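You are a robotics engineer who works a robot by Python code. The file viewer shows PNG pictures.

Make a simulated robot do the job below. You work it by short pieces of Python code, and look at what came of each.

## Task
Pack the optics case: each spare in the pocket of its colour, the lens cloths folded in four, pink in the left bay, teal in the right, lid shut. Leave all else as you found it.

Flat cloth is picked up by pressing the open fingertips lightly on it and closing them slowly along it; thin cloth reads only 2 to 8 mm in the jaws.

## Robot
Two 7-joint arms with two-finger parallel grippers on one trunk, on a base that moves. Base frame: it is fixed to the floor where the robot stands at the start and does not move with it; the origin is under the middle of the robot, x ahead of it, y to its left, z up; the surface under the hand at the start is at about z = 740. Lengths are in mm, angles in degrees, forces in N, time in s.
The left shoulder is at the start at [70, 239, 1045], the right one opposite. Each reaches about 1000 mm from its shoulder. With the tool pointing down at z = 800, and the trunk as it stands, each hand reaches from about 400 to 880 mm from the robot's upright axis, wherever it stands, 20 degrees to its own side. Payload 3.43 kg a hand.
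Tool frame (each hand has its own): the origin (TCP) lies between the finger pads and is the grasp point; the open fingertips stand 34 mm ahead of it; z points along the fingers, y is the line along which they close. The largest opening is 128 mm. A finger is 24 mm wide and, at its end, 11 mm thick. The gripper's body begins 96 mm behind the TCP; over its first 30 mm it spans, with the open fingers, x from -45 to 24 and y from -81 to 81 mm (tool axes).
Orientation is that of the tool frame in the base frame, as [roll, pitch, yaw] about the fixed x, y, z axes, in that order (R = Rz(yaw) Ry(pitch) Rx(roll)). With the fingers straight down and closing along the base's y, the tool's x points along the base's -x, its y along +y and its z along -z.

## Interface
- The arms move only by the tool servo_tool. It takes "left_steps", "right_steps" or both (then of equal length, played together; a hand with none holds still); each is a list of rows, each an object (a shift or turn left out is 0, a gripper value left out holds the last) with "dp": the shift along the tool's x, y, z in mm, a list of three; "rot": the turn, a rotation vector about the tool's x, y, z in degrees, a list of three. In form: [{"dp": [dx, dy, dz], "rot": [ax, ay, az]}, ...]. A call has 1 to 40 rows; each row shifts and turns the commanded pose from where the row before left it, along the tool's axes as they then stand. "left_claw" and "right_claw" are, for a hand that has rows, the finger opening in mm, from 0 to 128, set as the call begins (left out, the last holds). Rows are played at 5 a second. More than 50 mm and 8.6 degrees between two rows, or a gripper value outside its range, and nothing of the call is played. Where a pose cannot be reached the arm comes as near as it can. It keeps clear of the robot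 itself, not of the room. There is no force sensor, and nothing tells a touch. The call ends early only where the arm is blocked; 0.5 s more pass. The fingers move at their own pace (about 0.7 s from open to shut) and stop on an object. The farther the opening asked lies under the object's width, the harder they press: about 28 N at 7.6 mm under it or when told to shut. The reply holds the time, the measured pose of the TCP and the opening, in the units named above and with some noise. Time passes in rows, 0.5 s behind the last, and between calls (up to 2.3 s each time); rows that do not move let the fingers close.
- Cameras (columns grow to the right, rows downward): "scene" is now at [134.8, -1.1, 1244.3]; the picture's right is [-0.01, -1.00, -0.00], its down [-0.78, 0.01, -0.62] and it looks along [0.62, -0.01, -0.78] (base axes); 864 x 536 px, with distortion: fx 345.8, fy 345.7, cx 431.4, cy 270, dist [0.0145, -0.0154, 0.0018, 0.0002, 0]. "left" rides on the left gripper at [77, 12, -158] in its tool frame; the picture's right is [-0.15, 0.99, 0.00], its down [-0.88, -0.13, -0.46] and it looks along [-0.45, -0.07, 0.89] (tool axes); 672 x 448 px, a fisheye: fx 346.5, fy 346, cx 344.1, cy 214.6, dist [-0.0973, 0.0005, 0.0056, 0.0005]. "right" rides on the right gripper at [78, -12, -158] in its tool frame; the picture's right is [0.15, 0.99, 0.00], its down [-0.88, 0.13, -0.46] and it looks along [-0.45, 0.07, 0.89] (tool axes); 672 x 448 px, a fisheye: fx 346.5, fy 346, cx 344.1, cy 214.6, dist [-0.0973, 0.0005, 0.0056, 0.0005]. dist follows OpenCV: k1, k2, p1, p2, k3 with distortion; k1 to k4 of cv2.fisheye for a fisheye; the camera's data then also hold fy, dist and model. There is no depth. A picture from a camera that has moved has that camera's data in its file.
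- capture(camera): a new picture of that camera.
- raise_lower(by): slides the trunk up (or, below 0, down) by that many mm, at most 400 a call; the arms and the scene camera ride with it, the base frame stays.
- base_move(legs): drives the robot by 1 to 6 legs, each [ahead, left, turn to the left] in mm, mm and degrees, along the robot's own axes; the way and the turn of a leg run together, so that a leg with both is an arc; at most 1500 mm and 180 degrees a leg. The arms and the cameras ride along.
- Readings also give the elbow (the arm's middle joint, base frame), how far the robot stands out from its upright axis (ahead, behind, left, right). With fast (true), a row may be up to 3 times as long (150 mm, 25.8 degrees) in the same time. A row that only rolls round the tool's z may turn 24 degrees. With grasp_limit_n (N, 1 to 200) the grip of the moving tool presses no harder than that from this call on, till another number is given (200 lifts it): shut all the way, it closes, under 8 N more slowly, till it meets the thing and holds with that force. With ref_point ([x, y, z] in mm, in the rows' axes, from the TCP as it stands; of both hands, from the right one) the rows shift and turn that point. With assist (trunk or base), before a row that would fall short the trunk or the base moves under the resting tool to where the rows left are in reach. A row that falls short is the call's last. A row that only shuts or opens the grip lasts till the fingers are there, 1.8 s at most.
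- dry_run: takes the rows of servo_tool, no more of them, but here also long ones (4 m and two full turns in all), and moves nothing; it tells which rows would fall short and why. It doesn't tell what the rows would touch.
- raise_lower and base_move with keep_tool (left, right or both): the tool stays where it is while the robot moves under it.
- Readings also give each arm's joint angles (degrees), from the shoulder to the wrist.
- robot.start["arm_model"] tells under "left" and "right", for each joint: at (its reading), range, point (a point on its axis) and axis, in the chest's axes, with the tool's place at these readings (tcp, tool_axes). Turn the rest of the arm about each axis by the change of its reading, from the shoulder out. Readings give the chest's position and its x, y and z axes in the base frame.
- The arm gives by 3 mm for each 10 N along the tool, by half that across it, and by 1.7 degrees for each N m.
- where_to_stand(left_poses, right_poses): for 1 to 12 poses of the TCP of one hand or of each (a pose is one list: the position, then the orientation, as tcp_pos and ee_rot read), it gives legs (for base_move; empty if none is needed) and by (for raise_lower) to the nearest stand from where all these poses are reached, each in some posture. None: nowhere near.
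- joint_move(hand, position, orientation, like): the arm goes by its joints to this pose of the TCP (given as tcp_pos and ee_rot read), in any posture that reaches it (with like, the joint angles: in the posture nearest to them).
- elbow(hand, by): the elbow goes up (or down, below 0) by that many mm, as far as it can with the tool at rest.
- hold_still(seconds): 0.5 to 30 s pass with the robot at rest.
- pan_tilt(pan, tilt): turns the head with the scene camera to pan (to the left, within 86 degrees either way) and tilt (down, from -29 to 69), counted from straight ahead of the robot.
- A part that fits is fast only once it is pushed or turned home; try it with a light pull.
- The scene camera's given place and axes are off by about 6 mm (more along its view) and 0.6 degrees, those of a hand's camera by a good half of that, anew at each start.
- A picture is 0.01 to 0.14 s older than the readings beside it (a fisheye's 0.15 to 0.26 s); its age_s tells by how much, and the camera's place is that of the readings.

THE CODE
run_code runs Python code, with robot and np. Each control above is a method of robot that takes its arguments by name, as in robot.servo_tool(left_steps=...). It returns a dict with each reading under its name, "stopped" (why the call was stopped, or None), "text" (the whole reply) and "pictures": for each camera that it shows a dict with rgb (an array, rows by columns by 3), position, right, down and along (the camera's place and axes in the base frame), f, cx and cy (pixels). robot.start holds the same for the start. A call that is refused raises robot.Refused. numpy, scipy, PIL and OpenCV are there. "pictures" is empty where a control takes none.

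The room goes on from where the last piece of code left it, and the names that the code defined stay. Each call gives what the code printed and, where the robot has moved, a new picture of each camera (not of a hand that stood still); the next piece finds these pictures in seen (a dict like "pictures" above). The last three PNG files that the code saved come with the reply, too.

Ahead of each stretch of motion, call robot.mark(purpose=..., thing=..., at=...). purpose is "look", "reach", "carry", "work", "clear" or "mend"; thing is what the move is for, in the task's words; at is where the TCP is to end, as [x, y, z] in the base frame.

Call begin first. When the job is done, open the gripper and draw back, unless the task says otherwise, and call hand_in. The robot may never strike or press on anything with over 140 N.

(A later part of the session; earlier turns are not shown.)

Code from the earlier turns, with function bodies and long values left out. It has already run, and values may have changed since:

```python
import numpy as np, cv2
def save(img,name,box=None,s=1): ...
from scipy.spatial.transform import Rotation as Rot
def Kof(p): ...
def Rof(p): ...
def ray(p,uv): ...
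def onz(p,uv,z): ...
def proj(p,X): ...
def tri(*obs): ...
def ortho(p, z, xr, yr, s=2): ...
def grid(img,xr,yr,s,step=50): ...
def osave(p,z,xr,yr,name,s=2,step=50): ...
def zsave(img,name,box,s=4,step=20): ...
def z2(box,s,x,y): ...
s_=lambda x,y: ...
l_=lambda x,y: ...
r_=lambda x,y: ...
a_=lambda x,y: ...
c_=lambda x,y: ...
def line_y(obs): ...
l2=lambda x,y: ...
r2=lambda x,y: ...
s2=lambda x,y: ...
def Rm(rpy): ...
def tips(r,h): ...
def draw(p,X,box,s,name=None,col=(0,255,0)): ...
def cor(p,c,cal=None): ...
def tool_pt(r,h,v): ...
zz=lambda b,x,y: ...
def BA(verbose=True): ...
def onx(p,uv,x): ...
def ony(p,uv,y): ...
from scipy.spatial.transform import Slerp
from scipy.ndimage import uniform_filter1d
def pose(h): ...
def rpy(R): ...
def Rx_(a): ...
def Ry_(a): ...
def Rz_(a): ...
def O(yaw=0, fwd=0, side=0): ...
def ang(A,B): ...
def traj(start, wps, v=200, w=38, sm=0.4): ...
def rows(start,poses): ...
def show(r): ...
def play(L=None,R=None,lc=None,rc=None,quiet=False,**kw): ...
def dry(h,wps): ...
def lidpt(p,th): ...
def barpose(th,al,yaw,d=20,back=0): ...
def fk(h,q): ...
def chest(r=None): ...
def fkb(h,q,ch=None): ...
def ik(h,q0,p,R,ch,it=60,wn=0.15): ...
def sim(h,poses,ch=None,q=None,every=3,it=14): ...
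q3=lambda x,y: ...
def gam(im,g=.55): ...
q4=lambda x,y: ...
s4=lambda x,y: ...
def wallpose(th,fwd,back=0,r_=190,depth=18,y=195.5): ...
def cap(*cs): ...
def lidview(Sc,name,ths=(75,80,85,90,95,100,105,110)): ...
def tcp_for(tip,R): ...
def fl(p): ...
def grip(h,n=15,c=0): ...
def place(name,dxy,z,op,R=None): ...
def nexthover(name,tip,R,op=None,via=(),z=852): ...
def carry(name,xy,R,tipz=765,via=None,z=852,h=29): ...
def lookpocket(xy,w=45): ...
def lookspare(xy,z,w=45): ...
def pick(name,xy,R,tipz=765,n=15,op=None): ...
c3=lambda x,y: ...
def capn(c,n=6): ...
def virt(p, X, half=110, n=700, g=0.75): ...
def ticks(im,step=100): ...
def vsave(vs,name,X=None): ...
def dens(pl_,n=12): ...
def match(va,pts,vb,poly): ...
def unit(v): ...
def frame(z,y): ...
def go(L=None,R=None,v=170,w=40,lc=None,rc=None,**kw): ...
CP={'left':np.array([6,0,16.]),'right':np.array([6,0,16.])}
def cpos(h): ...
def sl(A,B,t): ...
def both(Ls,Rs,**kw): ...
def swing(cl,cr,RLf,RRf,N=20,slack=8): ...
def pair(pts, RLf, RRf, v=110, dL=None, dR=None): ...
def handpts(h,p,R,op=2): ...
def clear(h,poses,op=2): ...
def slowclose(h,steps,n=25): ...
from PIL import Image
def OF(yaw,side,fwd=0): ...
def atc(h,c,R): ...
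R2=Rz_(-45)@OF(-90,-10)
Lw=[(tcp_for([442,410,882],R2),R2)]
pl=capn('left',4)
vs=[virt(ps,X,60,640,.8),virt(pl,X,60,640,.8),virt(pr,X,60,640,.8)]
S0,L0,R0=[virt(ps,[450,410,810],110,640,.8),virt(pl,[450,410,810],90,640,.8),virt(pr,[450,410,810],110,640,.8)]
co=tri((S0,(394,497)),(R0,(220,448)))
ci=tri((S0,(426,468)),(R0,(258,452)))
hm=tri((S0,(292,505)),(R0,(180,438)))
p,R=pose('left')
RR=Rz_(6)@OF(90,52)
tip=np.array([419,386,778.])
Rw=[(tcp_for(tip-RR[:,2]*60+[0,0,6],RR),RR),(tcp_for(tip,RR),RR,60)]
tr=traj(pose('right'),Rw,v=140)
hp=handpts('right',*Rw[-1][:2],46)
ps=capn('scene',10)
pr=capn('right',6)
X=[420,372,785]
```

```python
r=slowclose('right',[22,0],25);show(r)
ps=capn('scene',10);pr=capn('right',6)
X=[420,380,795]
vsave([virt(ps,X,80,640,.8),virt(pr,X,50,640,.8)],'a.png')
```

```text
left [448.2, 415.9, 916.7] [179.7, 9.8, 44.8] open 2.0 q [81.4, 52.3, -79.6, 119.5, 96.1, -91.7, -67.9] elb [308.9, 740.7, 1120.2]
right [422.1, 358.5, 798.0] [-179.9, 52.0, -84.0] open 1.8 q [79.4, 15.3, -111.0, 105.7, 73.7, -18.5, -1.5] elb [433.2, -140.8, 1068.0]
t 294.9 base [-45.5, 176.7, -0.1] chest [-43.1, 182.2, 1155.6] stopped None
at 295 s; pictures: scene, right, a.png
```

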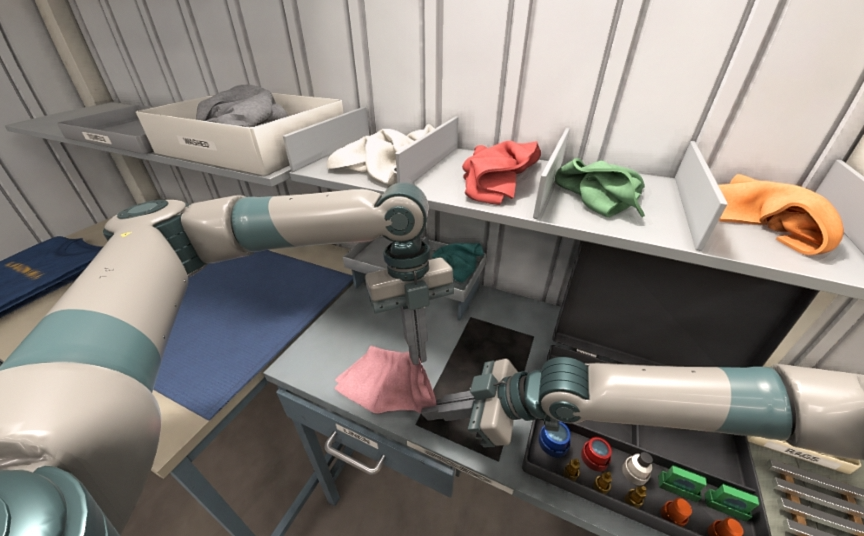

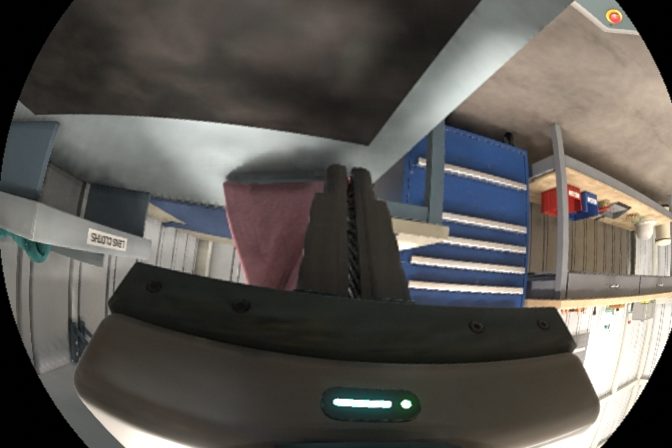

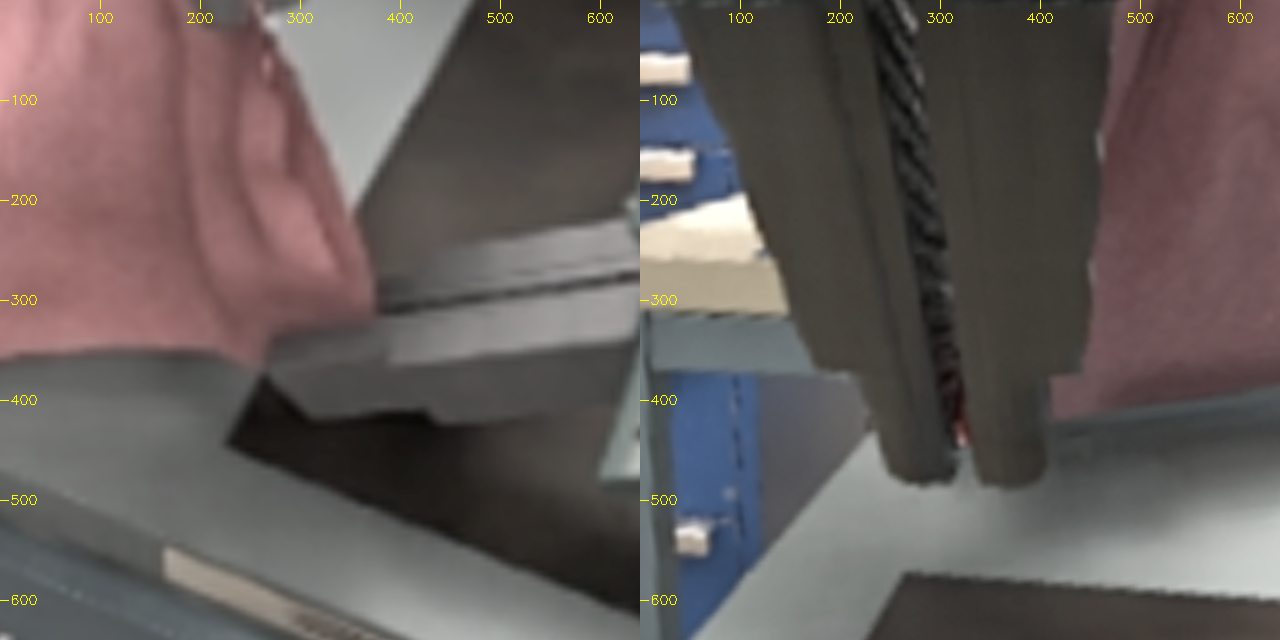

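```python
CP['left']=np.array([-14,0,21.]);CP['right']=np.array([9,0,10.])
print(cpos('left'),cpos('right'),np.linalg.norm(cpos('left')-cpos('right')))
W=121
def two(m,f,sL=-48,sR=-4,W=W,yaw=0):
    m=np.array(m,float);Q=Rz_(yaw);d=Q@np.array([0,W/2,0])
    return atc('left',m+d,Q@OF(-90,sL,f)),atc('right',m-d,Q@OF(90,sR,f))
a,b=two([495,300,1050],40)
Ls,Rs=swing([495,300+W/2,1050],[495,300-W/2,1050],a[1],b[1],N=18,slack=3)
chain=[two([528,110,1055],45),two([528,110,990],55),two([590,110,975],62),two([645,110,940],66),two([678,110,885],62),two([660,110,850],58),two([610,110,830],52),two([545,110,782],42,sL=-36)]
for h,ps_,k in(('left',Ls,0),('right',Rs,1)):
    seq=ps_+[c[k] for c in chain]
    print(robot.dry_run(**{h+'_steps':rows(pose(h),seq)})['text']);clear(h,ps_,4);clear(h,[c[k] for c in chain],4)
```

```text
[436.  403.6 898.4] [421.9 360.8 784.8] 122.2286061389622
left hand would fall short: row 26 (row 26: the arm would meet the other arm; short by 49.0 mm and 10.0 degrees; the last pose is in reach with the trunk moved by -150.0 mm; with assist the robot looks for a place from which the rows are in reach)
left lowest {'tip': 886, 'step': 928, 'body': 1009, 'cam': 1046, 'wrist': 1106} shelf gap 18
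left lowest {'tip': 754, 'step': 774, 'body': 790, 'cam': 825, 'wrist': 881} shelf gap 34
every row is in reach
right lowest {'tip': 774, 'step': 801, 'body': 845, 'cam': 821, 'wrist': 908} shelf gap 64
right lowest {'tip': 755, 'step': 780, 'body': 814, 'cam': 892, 'wrist': 915} shelf gap 50
at 295 s; pictures: scene
```

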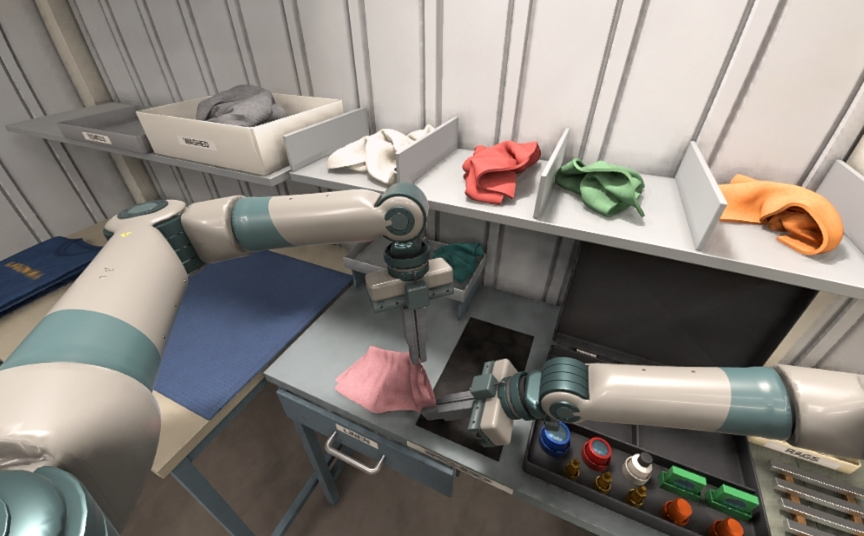

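```python
def dry2(Ls,Rs):
    k=1 if len(Ls)<=40 else int(np.ceil(len(Ls)/39))
    sub=lambda q: q if k==1 else q[k-1::k]+[q[-1]]
    return robot.dry_run(left_steps=rows(pose('left'),sub(Ls)),right_steps=rows(pose('right'),sub(Rs)))['text']
def both(Ls,Rs,**kw):
    t=dry2(Ls,Rs)
    if 'every row' not in t or 'short' in t: print('NOT RUN',t);return None
    return play(L=Ls,R=Rs,**kw)
t=dry2(Ls+[c[0] for c in chain],Rs+[c[1] for c in chain]);print(t)
if 'short' not in t:
    robot.mark(purpose='carry',thing='pink lens cloth',at=fl(Ls[-1][0]))
    r=both(Ls,Rs)
    ps=capn('scene',8);pr=capn('right',4);pl=capn('left',4)
    X=[495,300,920]
    vsave([virt(ps,X,170,640,.8),virt(pl,X,170,640,.8),virt(pr,X,170,640,.8)],'a.png')
```

```text
every row is in reach
left [491.8, 384.1, 1051.7] [128.7, 34.7, 54.4] open 1.8 q [71.3, 71.9, -64.1, 130.3, 94.3, -40.8, -52.6] elb [182.1, 819.1, 1118.2]
right [487.7, 250.4, 1057.3] [-139.9, -3.0, -92.8] open 1.8 q [120.7, 1.8, -104.3, 118.1, 76.5, -85.3, 28.6] elb [397.5, -41.6, 1367.8]
t 299.2 base [-45.5, 176.7, -0.1] chest [-43.5, 182.7, 1156.6] stopped None
at 300 s; pictures: scene, right, left, a.png
```

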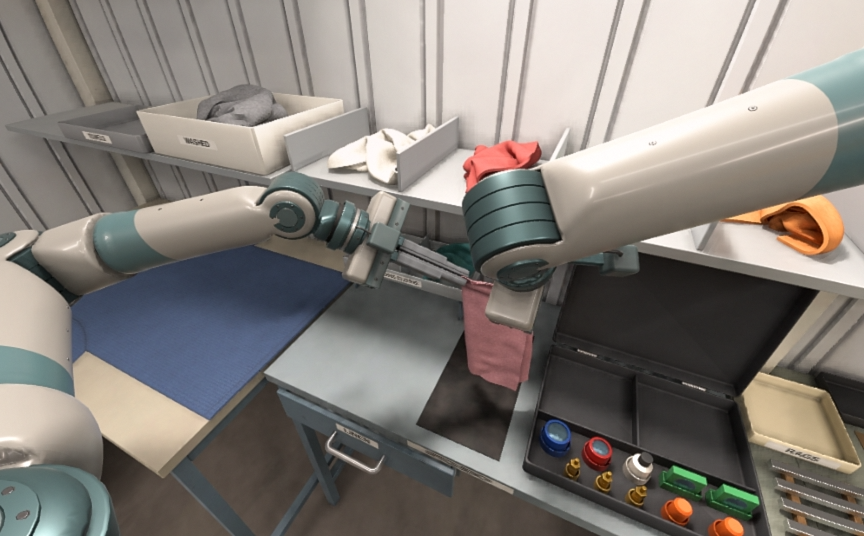

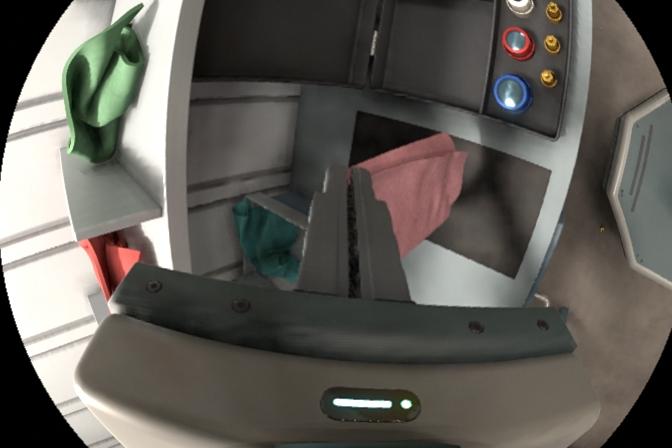

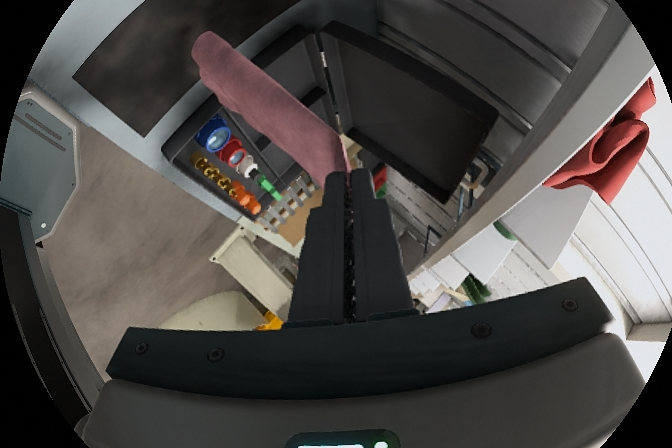

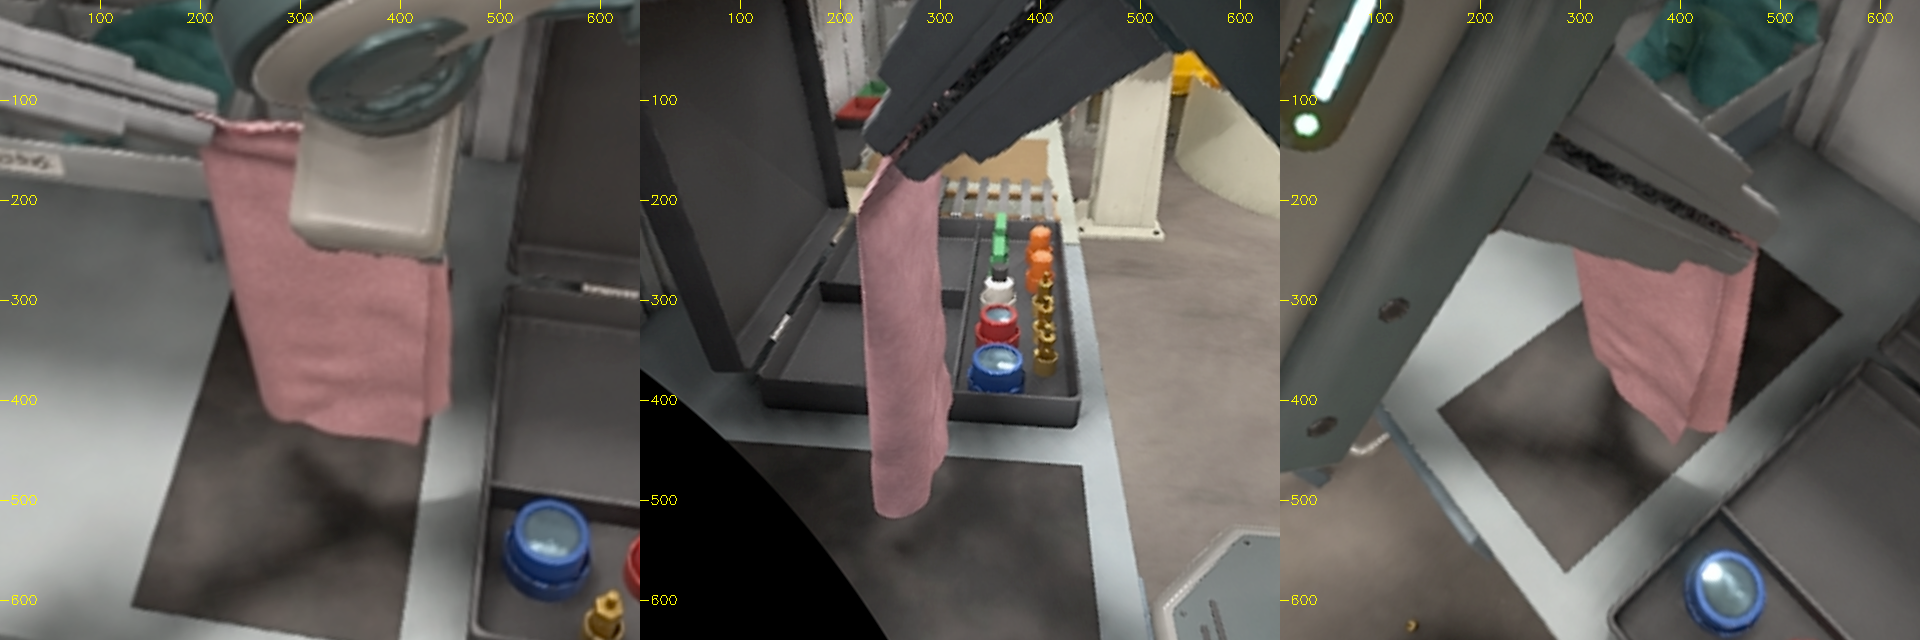

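```python
ps=capn('scene',12);pr=capn('right',8);pl=capn('left',8)
X=[495,300,920]
S0,L0,R0=[virt(ps,X,170,640,.8),virt(pl,X,170,640,.8),virt(pr,X,170,640,.8)]
a=tri((S0,(418,443)),(R0,(397,443)));b=tri((S0,(449,410)),(R0,(447,431)));c=tri((S0,(272,415)),(L0,(262,517)))
print(a,b,c);print(cpos('left'),cpos('right'))
X=[500,290,810]
vs=[virt(ps,X,100,640,.8),virt(pl,X,100,640,.8),virt(pr,X,100,640,.8)]
vsave(vs,'a.png',[a[0],b[0],c[0]])
o=grid(ortho(pr,744,(480,720),(-20,240),3),(480,720),(-20,240),3);o2=grid(ortho(ps,744,(480,720),(-20,240),3),(480,720),(-20,240),3)
Image.fromarray(gam(np.hstack([o,o2]),.6)).save('b.png')
```

```text
(array([516.5, 243.2, 794.2]), [1.2, 1.2]) (array([552.2, 226.9, 785.5]), [1.3, 1.3]) (array([525.9, 334.8, 792.3]), [2.5, 2.5])
[ 494.1  359.1 1048.9] [ 493.7  240.7 1050.1]
at 300 s; pictures: a.png, b.png
```

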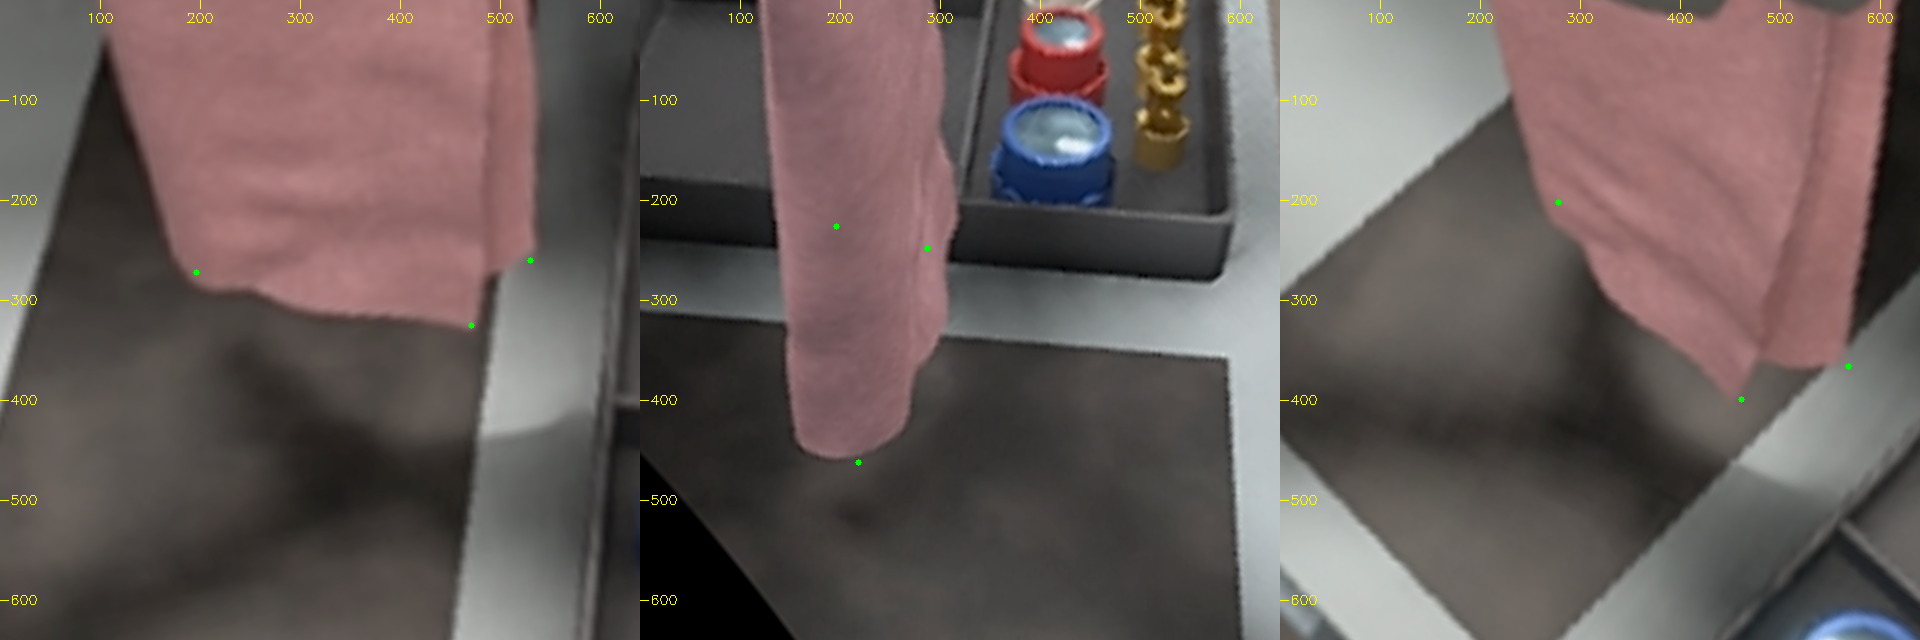

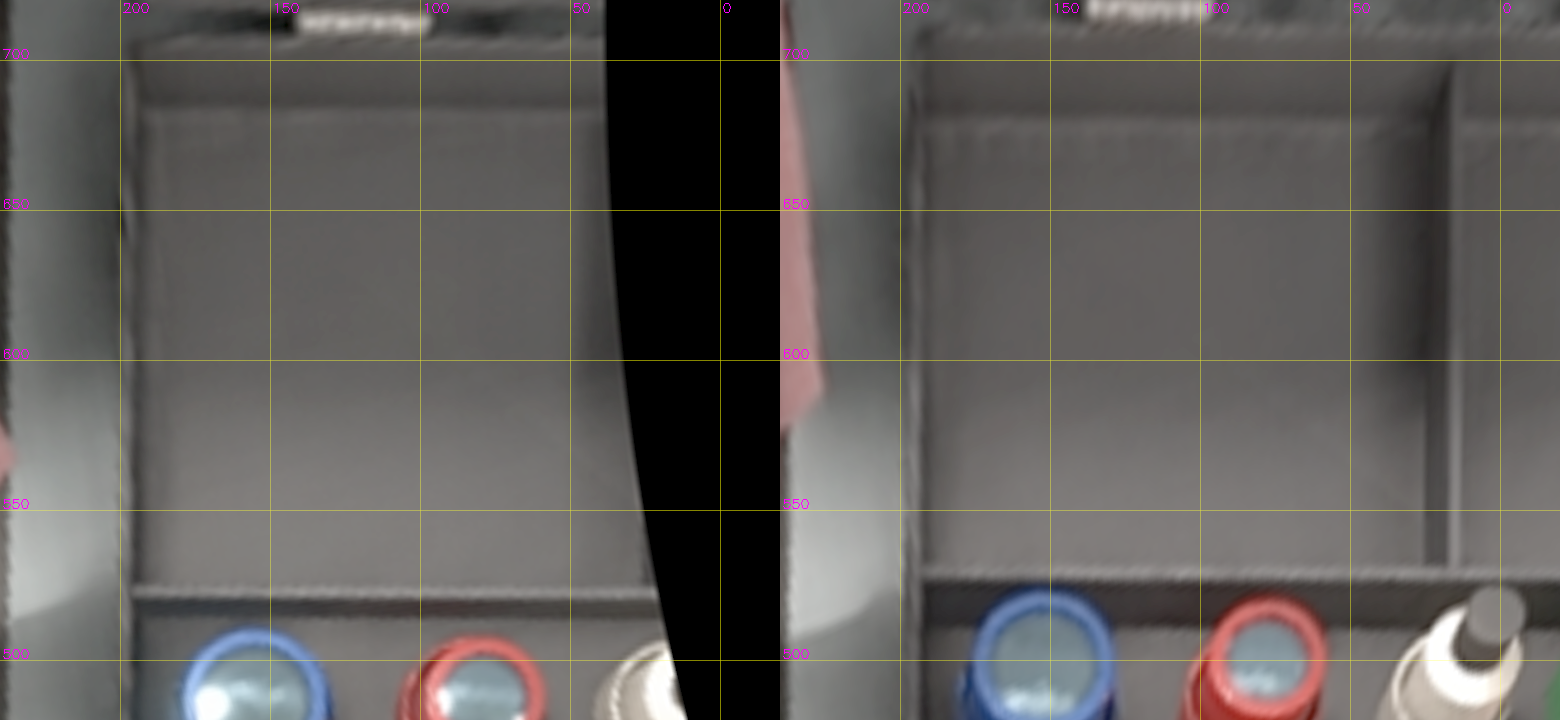

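```python
def path2(keys,v=100,sm=.5,w=30):
    # keys: (mid,f,sL,sR[,v[,dz_left]])
    I=np.eye(3);a0,b0=cpos('left'),cpos('right');m0=(a0+b0)/2
    P=[m0];D=[(a0-b0)/2];A=[pose('left')[1]];B=[pose('right')[1]];T=[0]
    for k in keys:
        m=np.array(k[0],float);vv=k[4] if len(k)>4 and k[4] else v;d=np.array(k[5],float) if len(k)>5 else np.array([0,W/2,0])
        a=OF(-90,k[2],k[1]);b=OF(90,k[3],k[1])
        T.append(T[-1]+max(np.linalg.norm(m-P[-1])/vv,ang(A[-1],a)/w,ang(B[-1],b)/w));P.append(m);D.append(d);A.append(a);B.append(b)
    T=np.array(T);n=int(np.ceil((T[-1]+sm)/.2));T*=(n*.2-sm)/T[-1]
    t=np.arange(-sm-.2,T[-1]+sm+.21,.01);tc=np.clip(t,0,T[-1]);mm=int(round(sm/.01))|1
    f=lambda Y:uniform_filter1d(np.array([np.interp(tc,T,np.array(Y)[:,i]) for i in range(3)]).T,mm,axis=0,mode='nearest')
    Pm,Dm=f(P),f(D);ts=uniform_filter1d(tc,mm,mode='nearest')
    SA=Slerp(T,Rot.from_matrix(np.array(A)));SB=Slerp(T,Rot.from_matrix(np.array(B)));Ls=[];Rs=[]
    for i in range(1,n+1):
        j=np.argmin(abs(t-(i*.2-sm/2)));u=np.clip(ts[j],0,T[-1])
        Ls.append(atc('left',Pm[j]+Dm[j],SA(u).as_matrix()));Rs.append(atc('right',Pm[j]-Dm[j],SB(u).as_matrix()))
    return Ls,Rs
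W=120
Ls,Rs=path2([([506,200,1060],42,-48,-4),([504,112,1056],42,-48,-4),([500,108,1024],42,-48,-4,45)],v=95,sm=.8)
clear('left',Ls,4);clear('right',Rs,4)
robot.mark(purpose='carry',thing='pink lens cloth',at=fl(Ls[-1][0]))
r=both(Ls,Rs)
ps=capn('scene',8);pr=capn('right',6);pl=capn('left',6)
X=[540,105,775]
vs=[virt(ps,X,110,640,.7),virt(pl,X,110,640,.7),virt(pr,X,110,640,.7)]
vsave(vs,'a.png')
```

```text
left lowest {'tip': 995, 'step': 1010, 'body': 1015, 'cam': 1036, 'wrist': 1096} shelf gap 58
right lowest {'tip': 997, 'step': 1022, 'body': 1056, 'cam': 1134, 'wrist': 1157} shelf gap 54
left [498.7, 192.0, 1028.0] [126.4, 33.8, 53.5] open 1.8 q [71.0, 43.2, -68.3, 133.9, 53.9, -52.9, -14.8] elb [341.4, 692.5, 1057.9]
right [493.4, 56.0, 1031.0] [-138.0, -2.7, -92.4] open 1.8 q [120.1, 28.6, -113.2, 139.0, 62.3, -83.2, 24.9] elb [365.8, -238.3, 1341.4]
t 303.9 base [-45.5, 176.7, -0.1] chest [-42.8, 181.4, 1155.8] stopped None
at 304 s; pictures: scene, right, left, a.png
```

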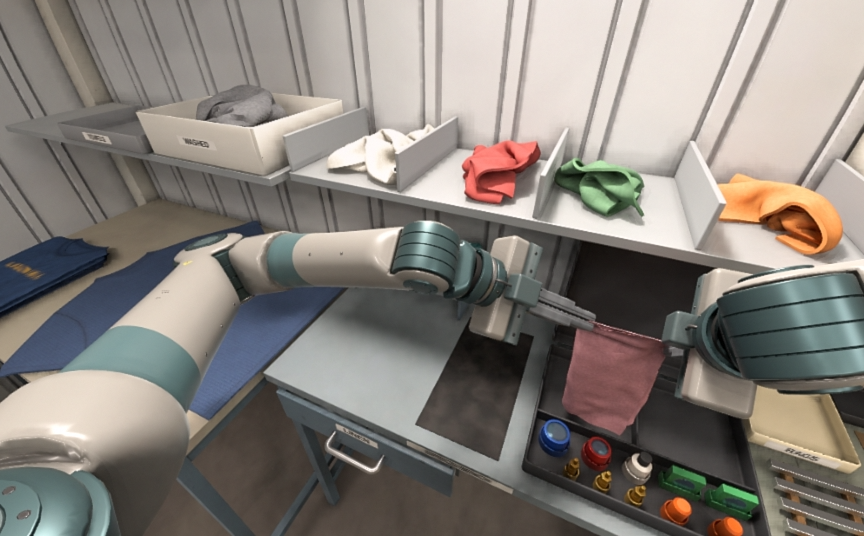

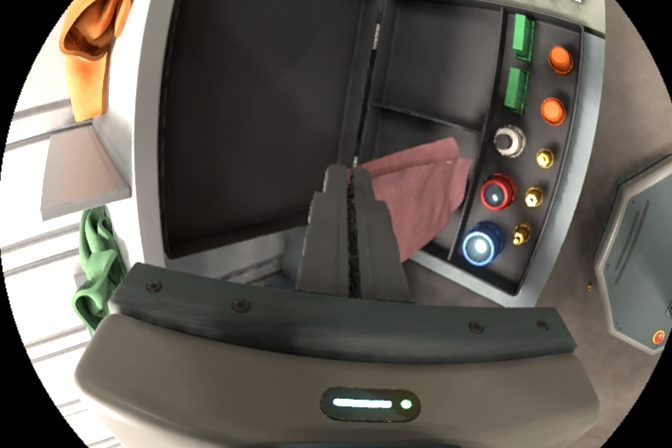

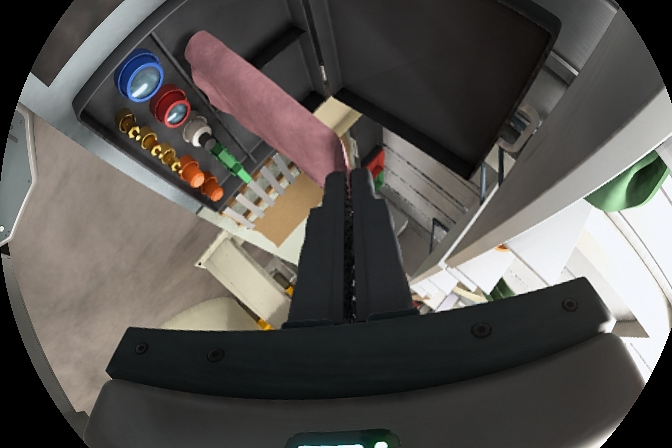

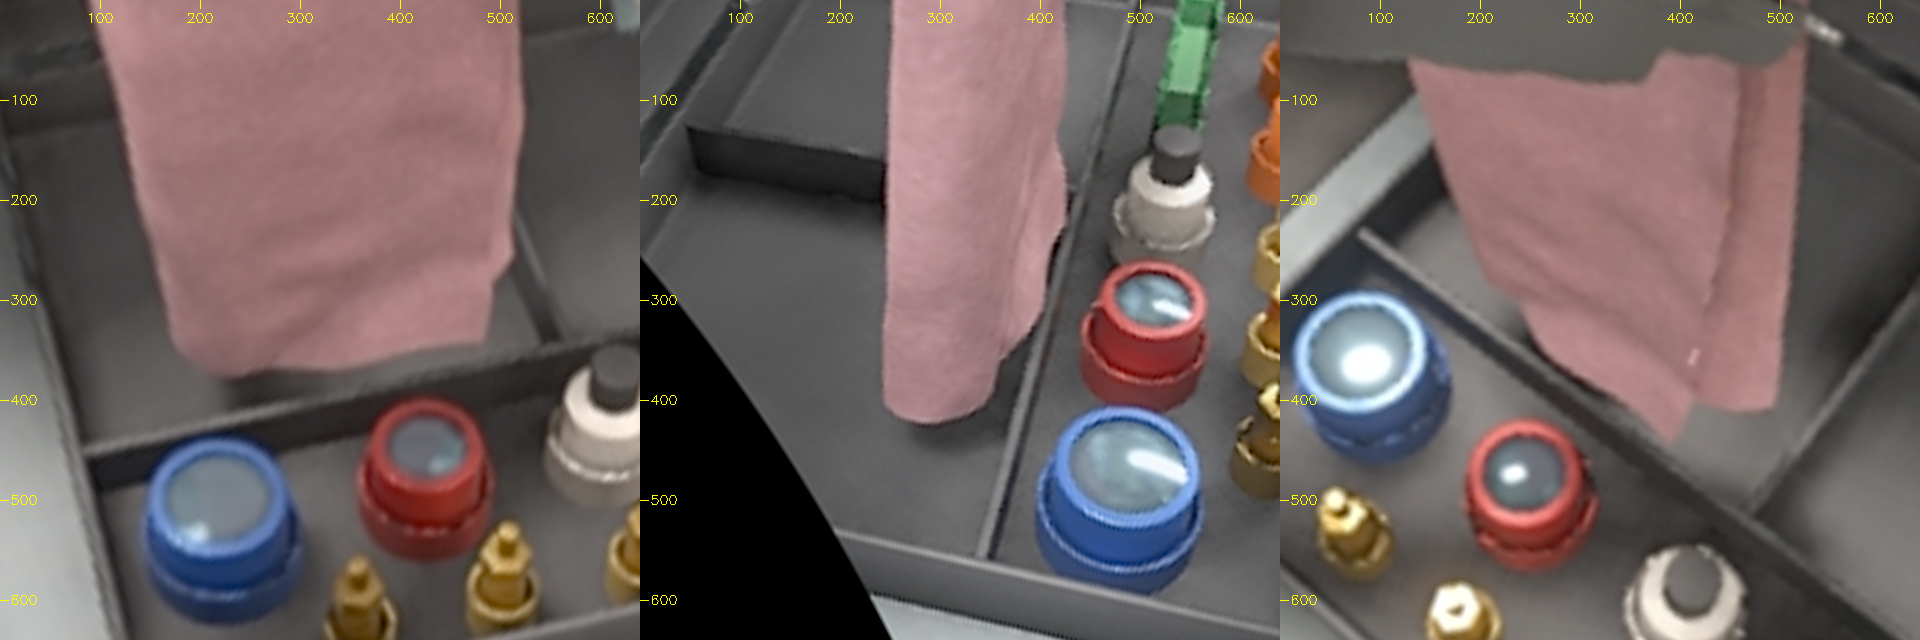

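```python
S0,L0,R0=vs
print('near corner',tri((S0,(485,341)),(R0,(394,443))))
print('far corner',tri((S0,(514,262)),(R0,(496,407))))
print('tube',tri((S0,(185,358)),(L0,(290,422))))
print('divider left end top',tri((S0,(84,452)),(L0,(342,556)),(R0,(80,232))))
print('divider junction',tri((S0,(553,340)),(R0,(480,513))))
print(cpos('left'),cpos('right'))
# floor of the bay: back-left / centre divider foot
print('centre divider back foot', onz(L0,(52,168),744), 'top',onz(L0,(48,127),765))
```

```text
near corner (array([516.5,  55.6, 778.8]), [2.9, 2.9])
far corner (array([545.6,  36.2, 781.3]), [3.5, 3.5])
tube (array([536.8, 152.5, 777.2]), [1.9, 1.9])
divider left end top (array([511.6, 193.1, 774.2]), [3.0, 1.6, 2.7])
divider junction (array([524.6,  24. , 755. ]), [0.0, 0.0])
[ 501.2  167.  1025.4] [ 499.7   46.4 1024. ]
centre divider back foot [680.4  22.5 744. ] top [679.   20.4 765. ]
at 304 s; pictures: none, as the robot has not moved
```

```python
for x in(525,532,540): print('scene left bottom at x',x,onx(S0,(175,340),x), 'bottom',onx(S0,(225,376),x))
for y in(145,152,160): print('left cam lowest at y',y,ony(L0,(290,422),y),'near side',ony(L0,(353,385),y-15),'far side',ony(L0,(245,400),y-15))
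for x in (515,520,525): print('near corner x',x,onx(S0,(485,341),x),onx(R0,(394,443),x))
print(ps['position'],pr['position'],pl['position'])
```

```text
scene left bottom at x 525 [525.  158.2 801.3] bottom [525.  142.3 775.6]
scene left bottom at x 532 [532.  157.1 792. ] bottom [532.  140.9 765.9]
scene left bottom at x 540 [540.  155.8 781.3] bottom [540.  139.3 754.9]
left cam lowest at y 145 [539.9 145.  769. ] near side [522.5 130.  775.3] far side [560.4 130.  754.9]
left cam lowest at y 152 [537.8 152.  779. ] near side [521.1 137.  784.5] far side [557.8 137.  764.7]
left cam lowest at y 160 [535.3 160.  790.4] near side [519.5 145.  794.9] far side [554.8 145.  775.9]
near corner x 515 [515.   53.7 776.9] [515.   55.4 790.7]
near corner x 520 [520.   51.6 769.8] [520.   58.1 775.1]
near corner x 525 [525.   49.5 762.8] [525.   60.9 759.6]
[  93.3  227.7 1374. ] [ 395.   -10.  1163.7] [ 477.3  351.6 1065.1]
at 304 s; pictures: none, as the robot has not moved
```

```python
Ls,Rs=path2([([499,109,998],42,-48,-4,45),([527,109,985],48,-48,-4),([577,109,970],56,-48,-4),([617,109,947],60,-46,-4),([634,109,912],57,-46,-4)],v=70,sm=.5)
clear('left',Ls,4);clear('right',Rs,4)
robot.mark(purpose='work',thing='pink lens cloth',at=fl(Ls[-1][0]))
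r=both(Ls,Rs)
ps=capn('scene',8);pr=capn('right',6);pl=capn('left',6)
X=[600,105,790]
vs=[virt(ps,X,130,640,.7),virt(pl,X,130,640,.7),virt(pr,X,130,640,.7)]
vsave(vs,'a.png')
```

```text
left lowest {'tip': 886, 'step': 895, 'body': 885, 'cam': 921, 'wrist': 955} shelf gap 35
right lowest {'tip': 888, 'step': 903, 'body': 912, 'cam': 989, 'wrist': 997} shelf gap 38
left [630.8, 193.2, 914.0] [114.1, 22.8, 48.8] open 2.0 q [60.4, 38.9, -73.8, 111.2, 36.4, -31.8, -31.5] elb [335.9, 663.8, 990.3]
right [627.1, 58.4, 917.6] [-122.8, -2.4, -93.0] open 1.8 q [103.9, 23.9, -126.6, 121.7, 27.3, -80.2, 29.9] elb [417.7, -207.5, 1231.0]
t 308.2 base [-45.5, 176.7, -0.1] chest [-41.8, 180.0, 1154.9] stopped None
at 308 s; pictures: scene, right, left, a.png
```

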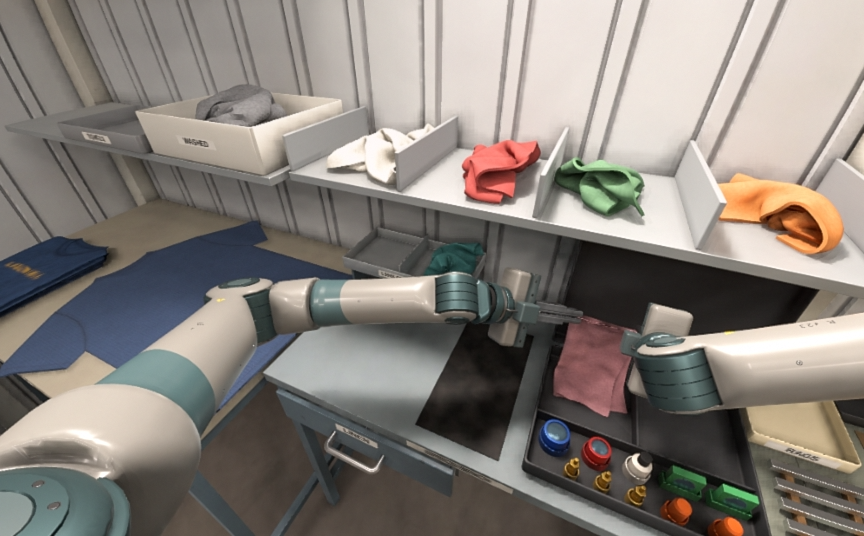

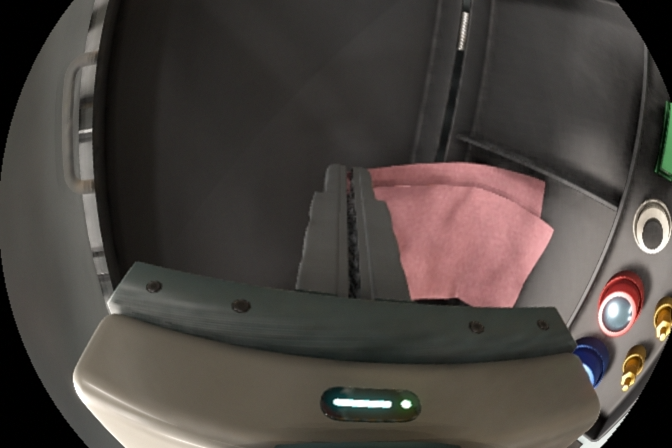

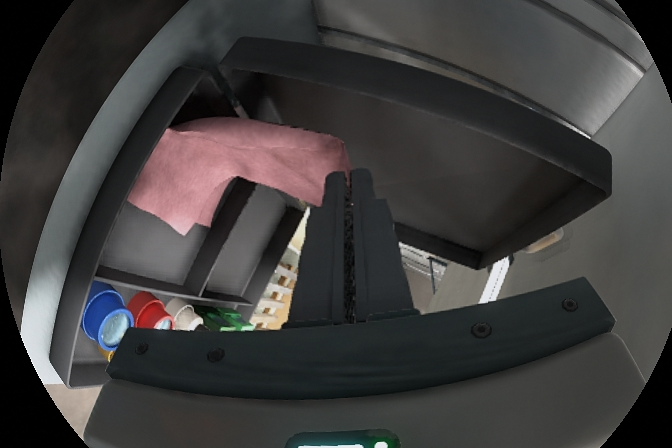

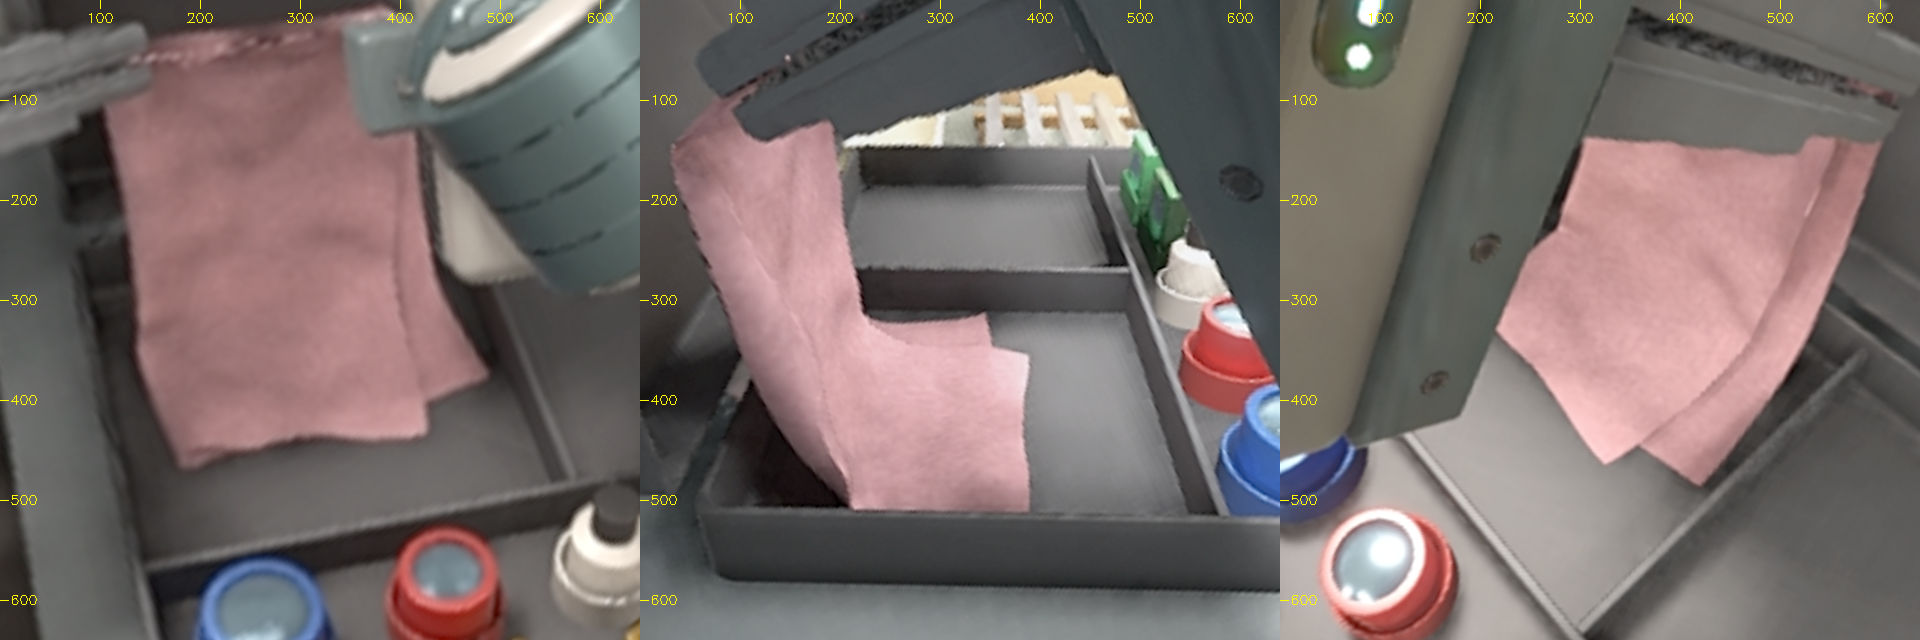

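```python
S0,L0,R0=vs
print('top corner',tri((S0,(427,433)),(L0,(389,354)),(R0,(326,463))))
print('bottom corner',tri((S0,(488,376)),(L0,(349,315)),(R0,(421,485))))
print('fold corner',onz(S0,(187,466),748))
print('junction floor',tri((L0,(487,312)),(S0,(560,480))),onz(L0,(487,312),744))
print(cpos('left'),cpos('right'))
xr,yr=(490,720),(0,220)
o=[grid(ortho(p,746,xr,yr,2.8),xr,yr,2.8) for p in(ps,pl,pr)]
Image.fromarray(gam(np.hstack(o),.7)).save('b.png')
```

```text
top corner (array([568.5,  68.9, 747.8]), [2.9, 0.7, 3.4])
bottom corner (array([589. ,  35.8, 749.8]), [1.8, 2.6, 4.0])
fold corner [571.6 167.7 748. ]
junction floor (array([518.9,  28.4, 753. ]), [6.6, 6.6]) [512.9  23.8 744. ]
[634.5 168.4 911.5] [635.   48.8 912.6]
at 308 s; pictures: b.png
```

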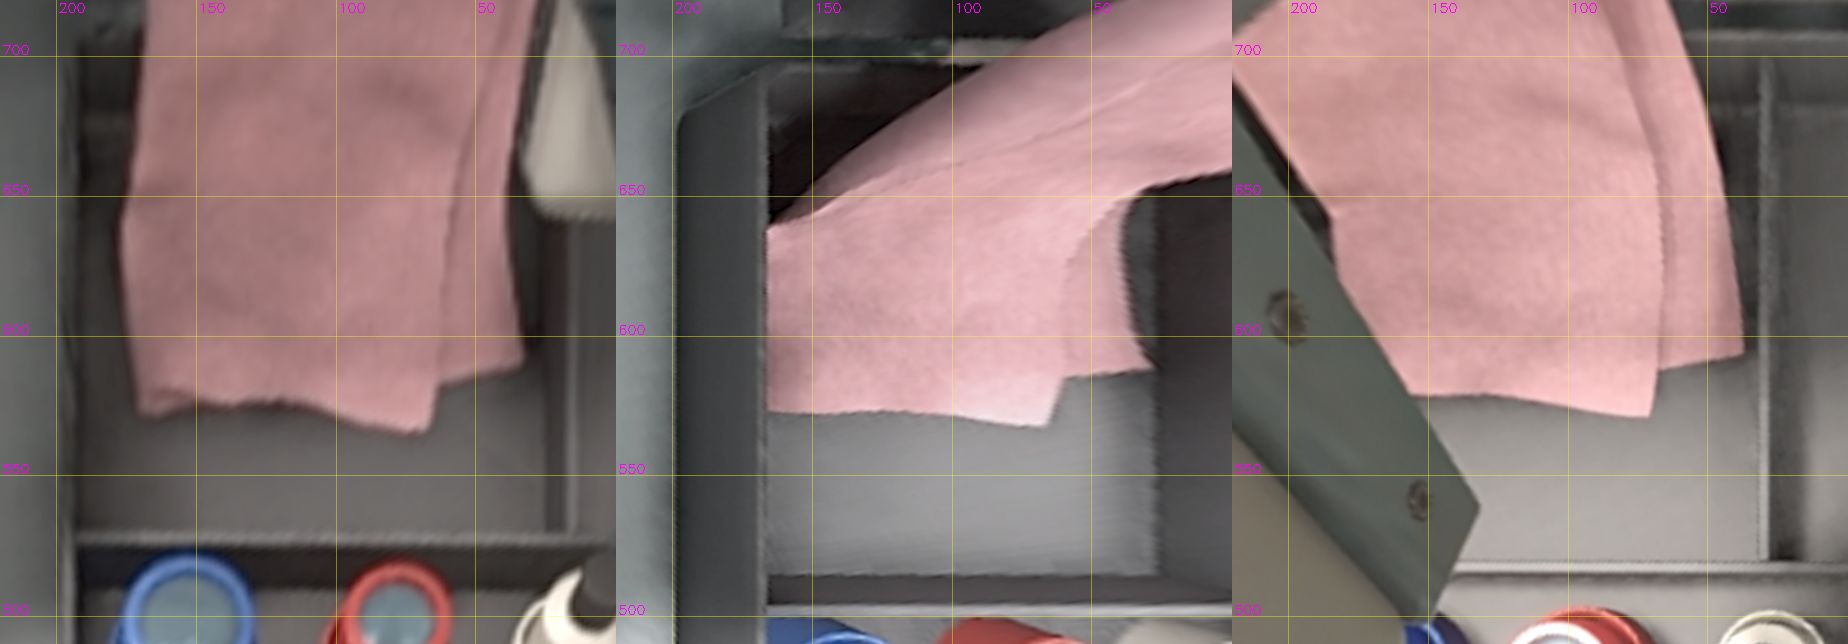

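```python
Ls,Rs=path2([([590,111,906],53,-46,-4),([540,112,902],48,-46,-4)],v=60,sm=.5)
clear('left',Ls,4);clear('right',Rs,4)
robot.mark(purpose='mend',thing='pink lens cloth',at=fl(Ls[-1][0]))
r=both(Ls,Rs)
ps=capn('scene',8);pr=capn('right',6);pl=capn('left',6)
X=[580,105,790]
vs=[virt(ps,X,130,640,.7),virt(pl,X,130,640,.7),virt(pr,X,130,640,.7)]
vsave(vs,'a.png')
xr,yr=(490,720),(0,220)
o=[grid(ortho(p,746,xr,yr,2.8),xr,yr,2.8) for p in(ps,pl,pr)]
Image.fromarray(gam(np.hstack(o),.7)).save('b.png')
```

```text
left lowest {'tip': 874, 'step': 887, 'body': 884, 'cam': 916, 'wrist': 955} shelf gap 66
right lowest {'tip': 876, 'step': 898, 'body': 913, 'cam': 990, 'wrist': 997} shelf gap 48
left [537.3, 197.5, 904.1] [121.9, 28.8, 52.5] open 2.0 q [56.0, 42.5, -71.8, 125.8, 35.4, -43.1, -22.3] elb [310.6, 685.5, 973.2]
right [533.1, 62.1, 908.2] [-131.6, -2.6, -93.1] open 1.8 q [103.8, 23.8, -123.9, 133.9, 36.1, -87.2, 33.6] elb [419.2, -204.5, 1234.9]
t 310.8 base [-45.5, 176.7, -0.1] chest [-42.8, 181.4, 1156.3] stopped None
at 311 s; pictures: scene, right, left, a.png, b.png
```

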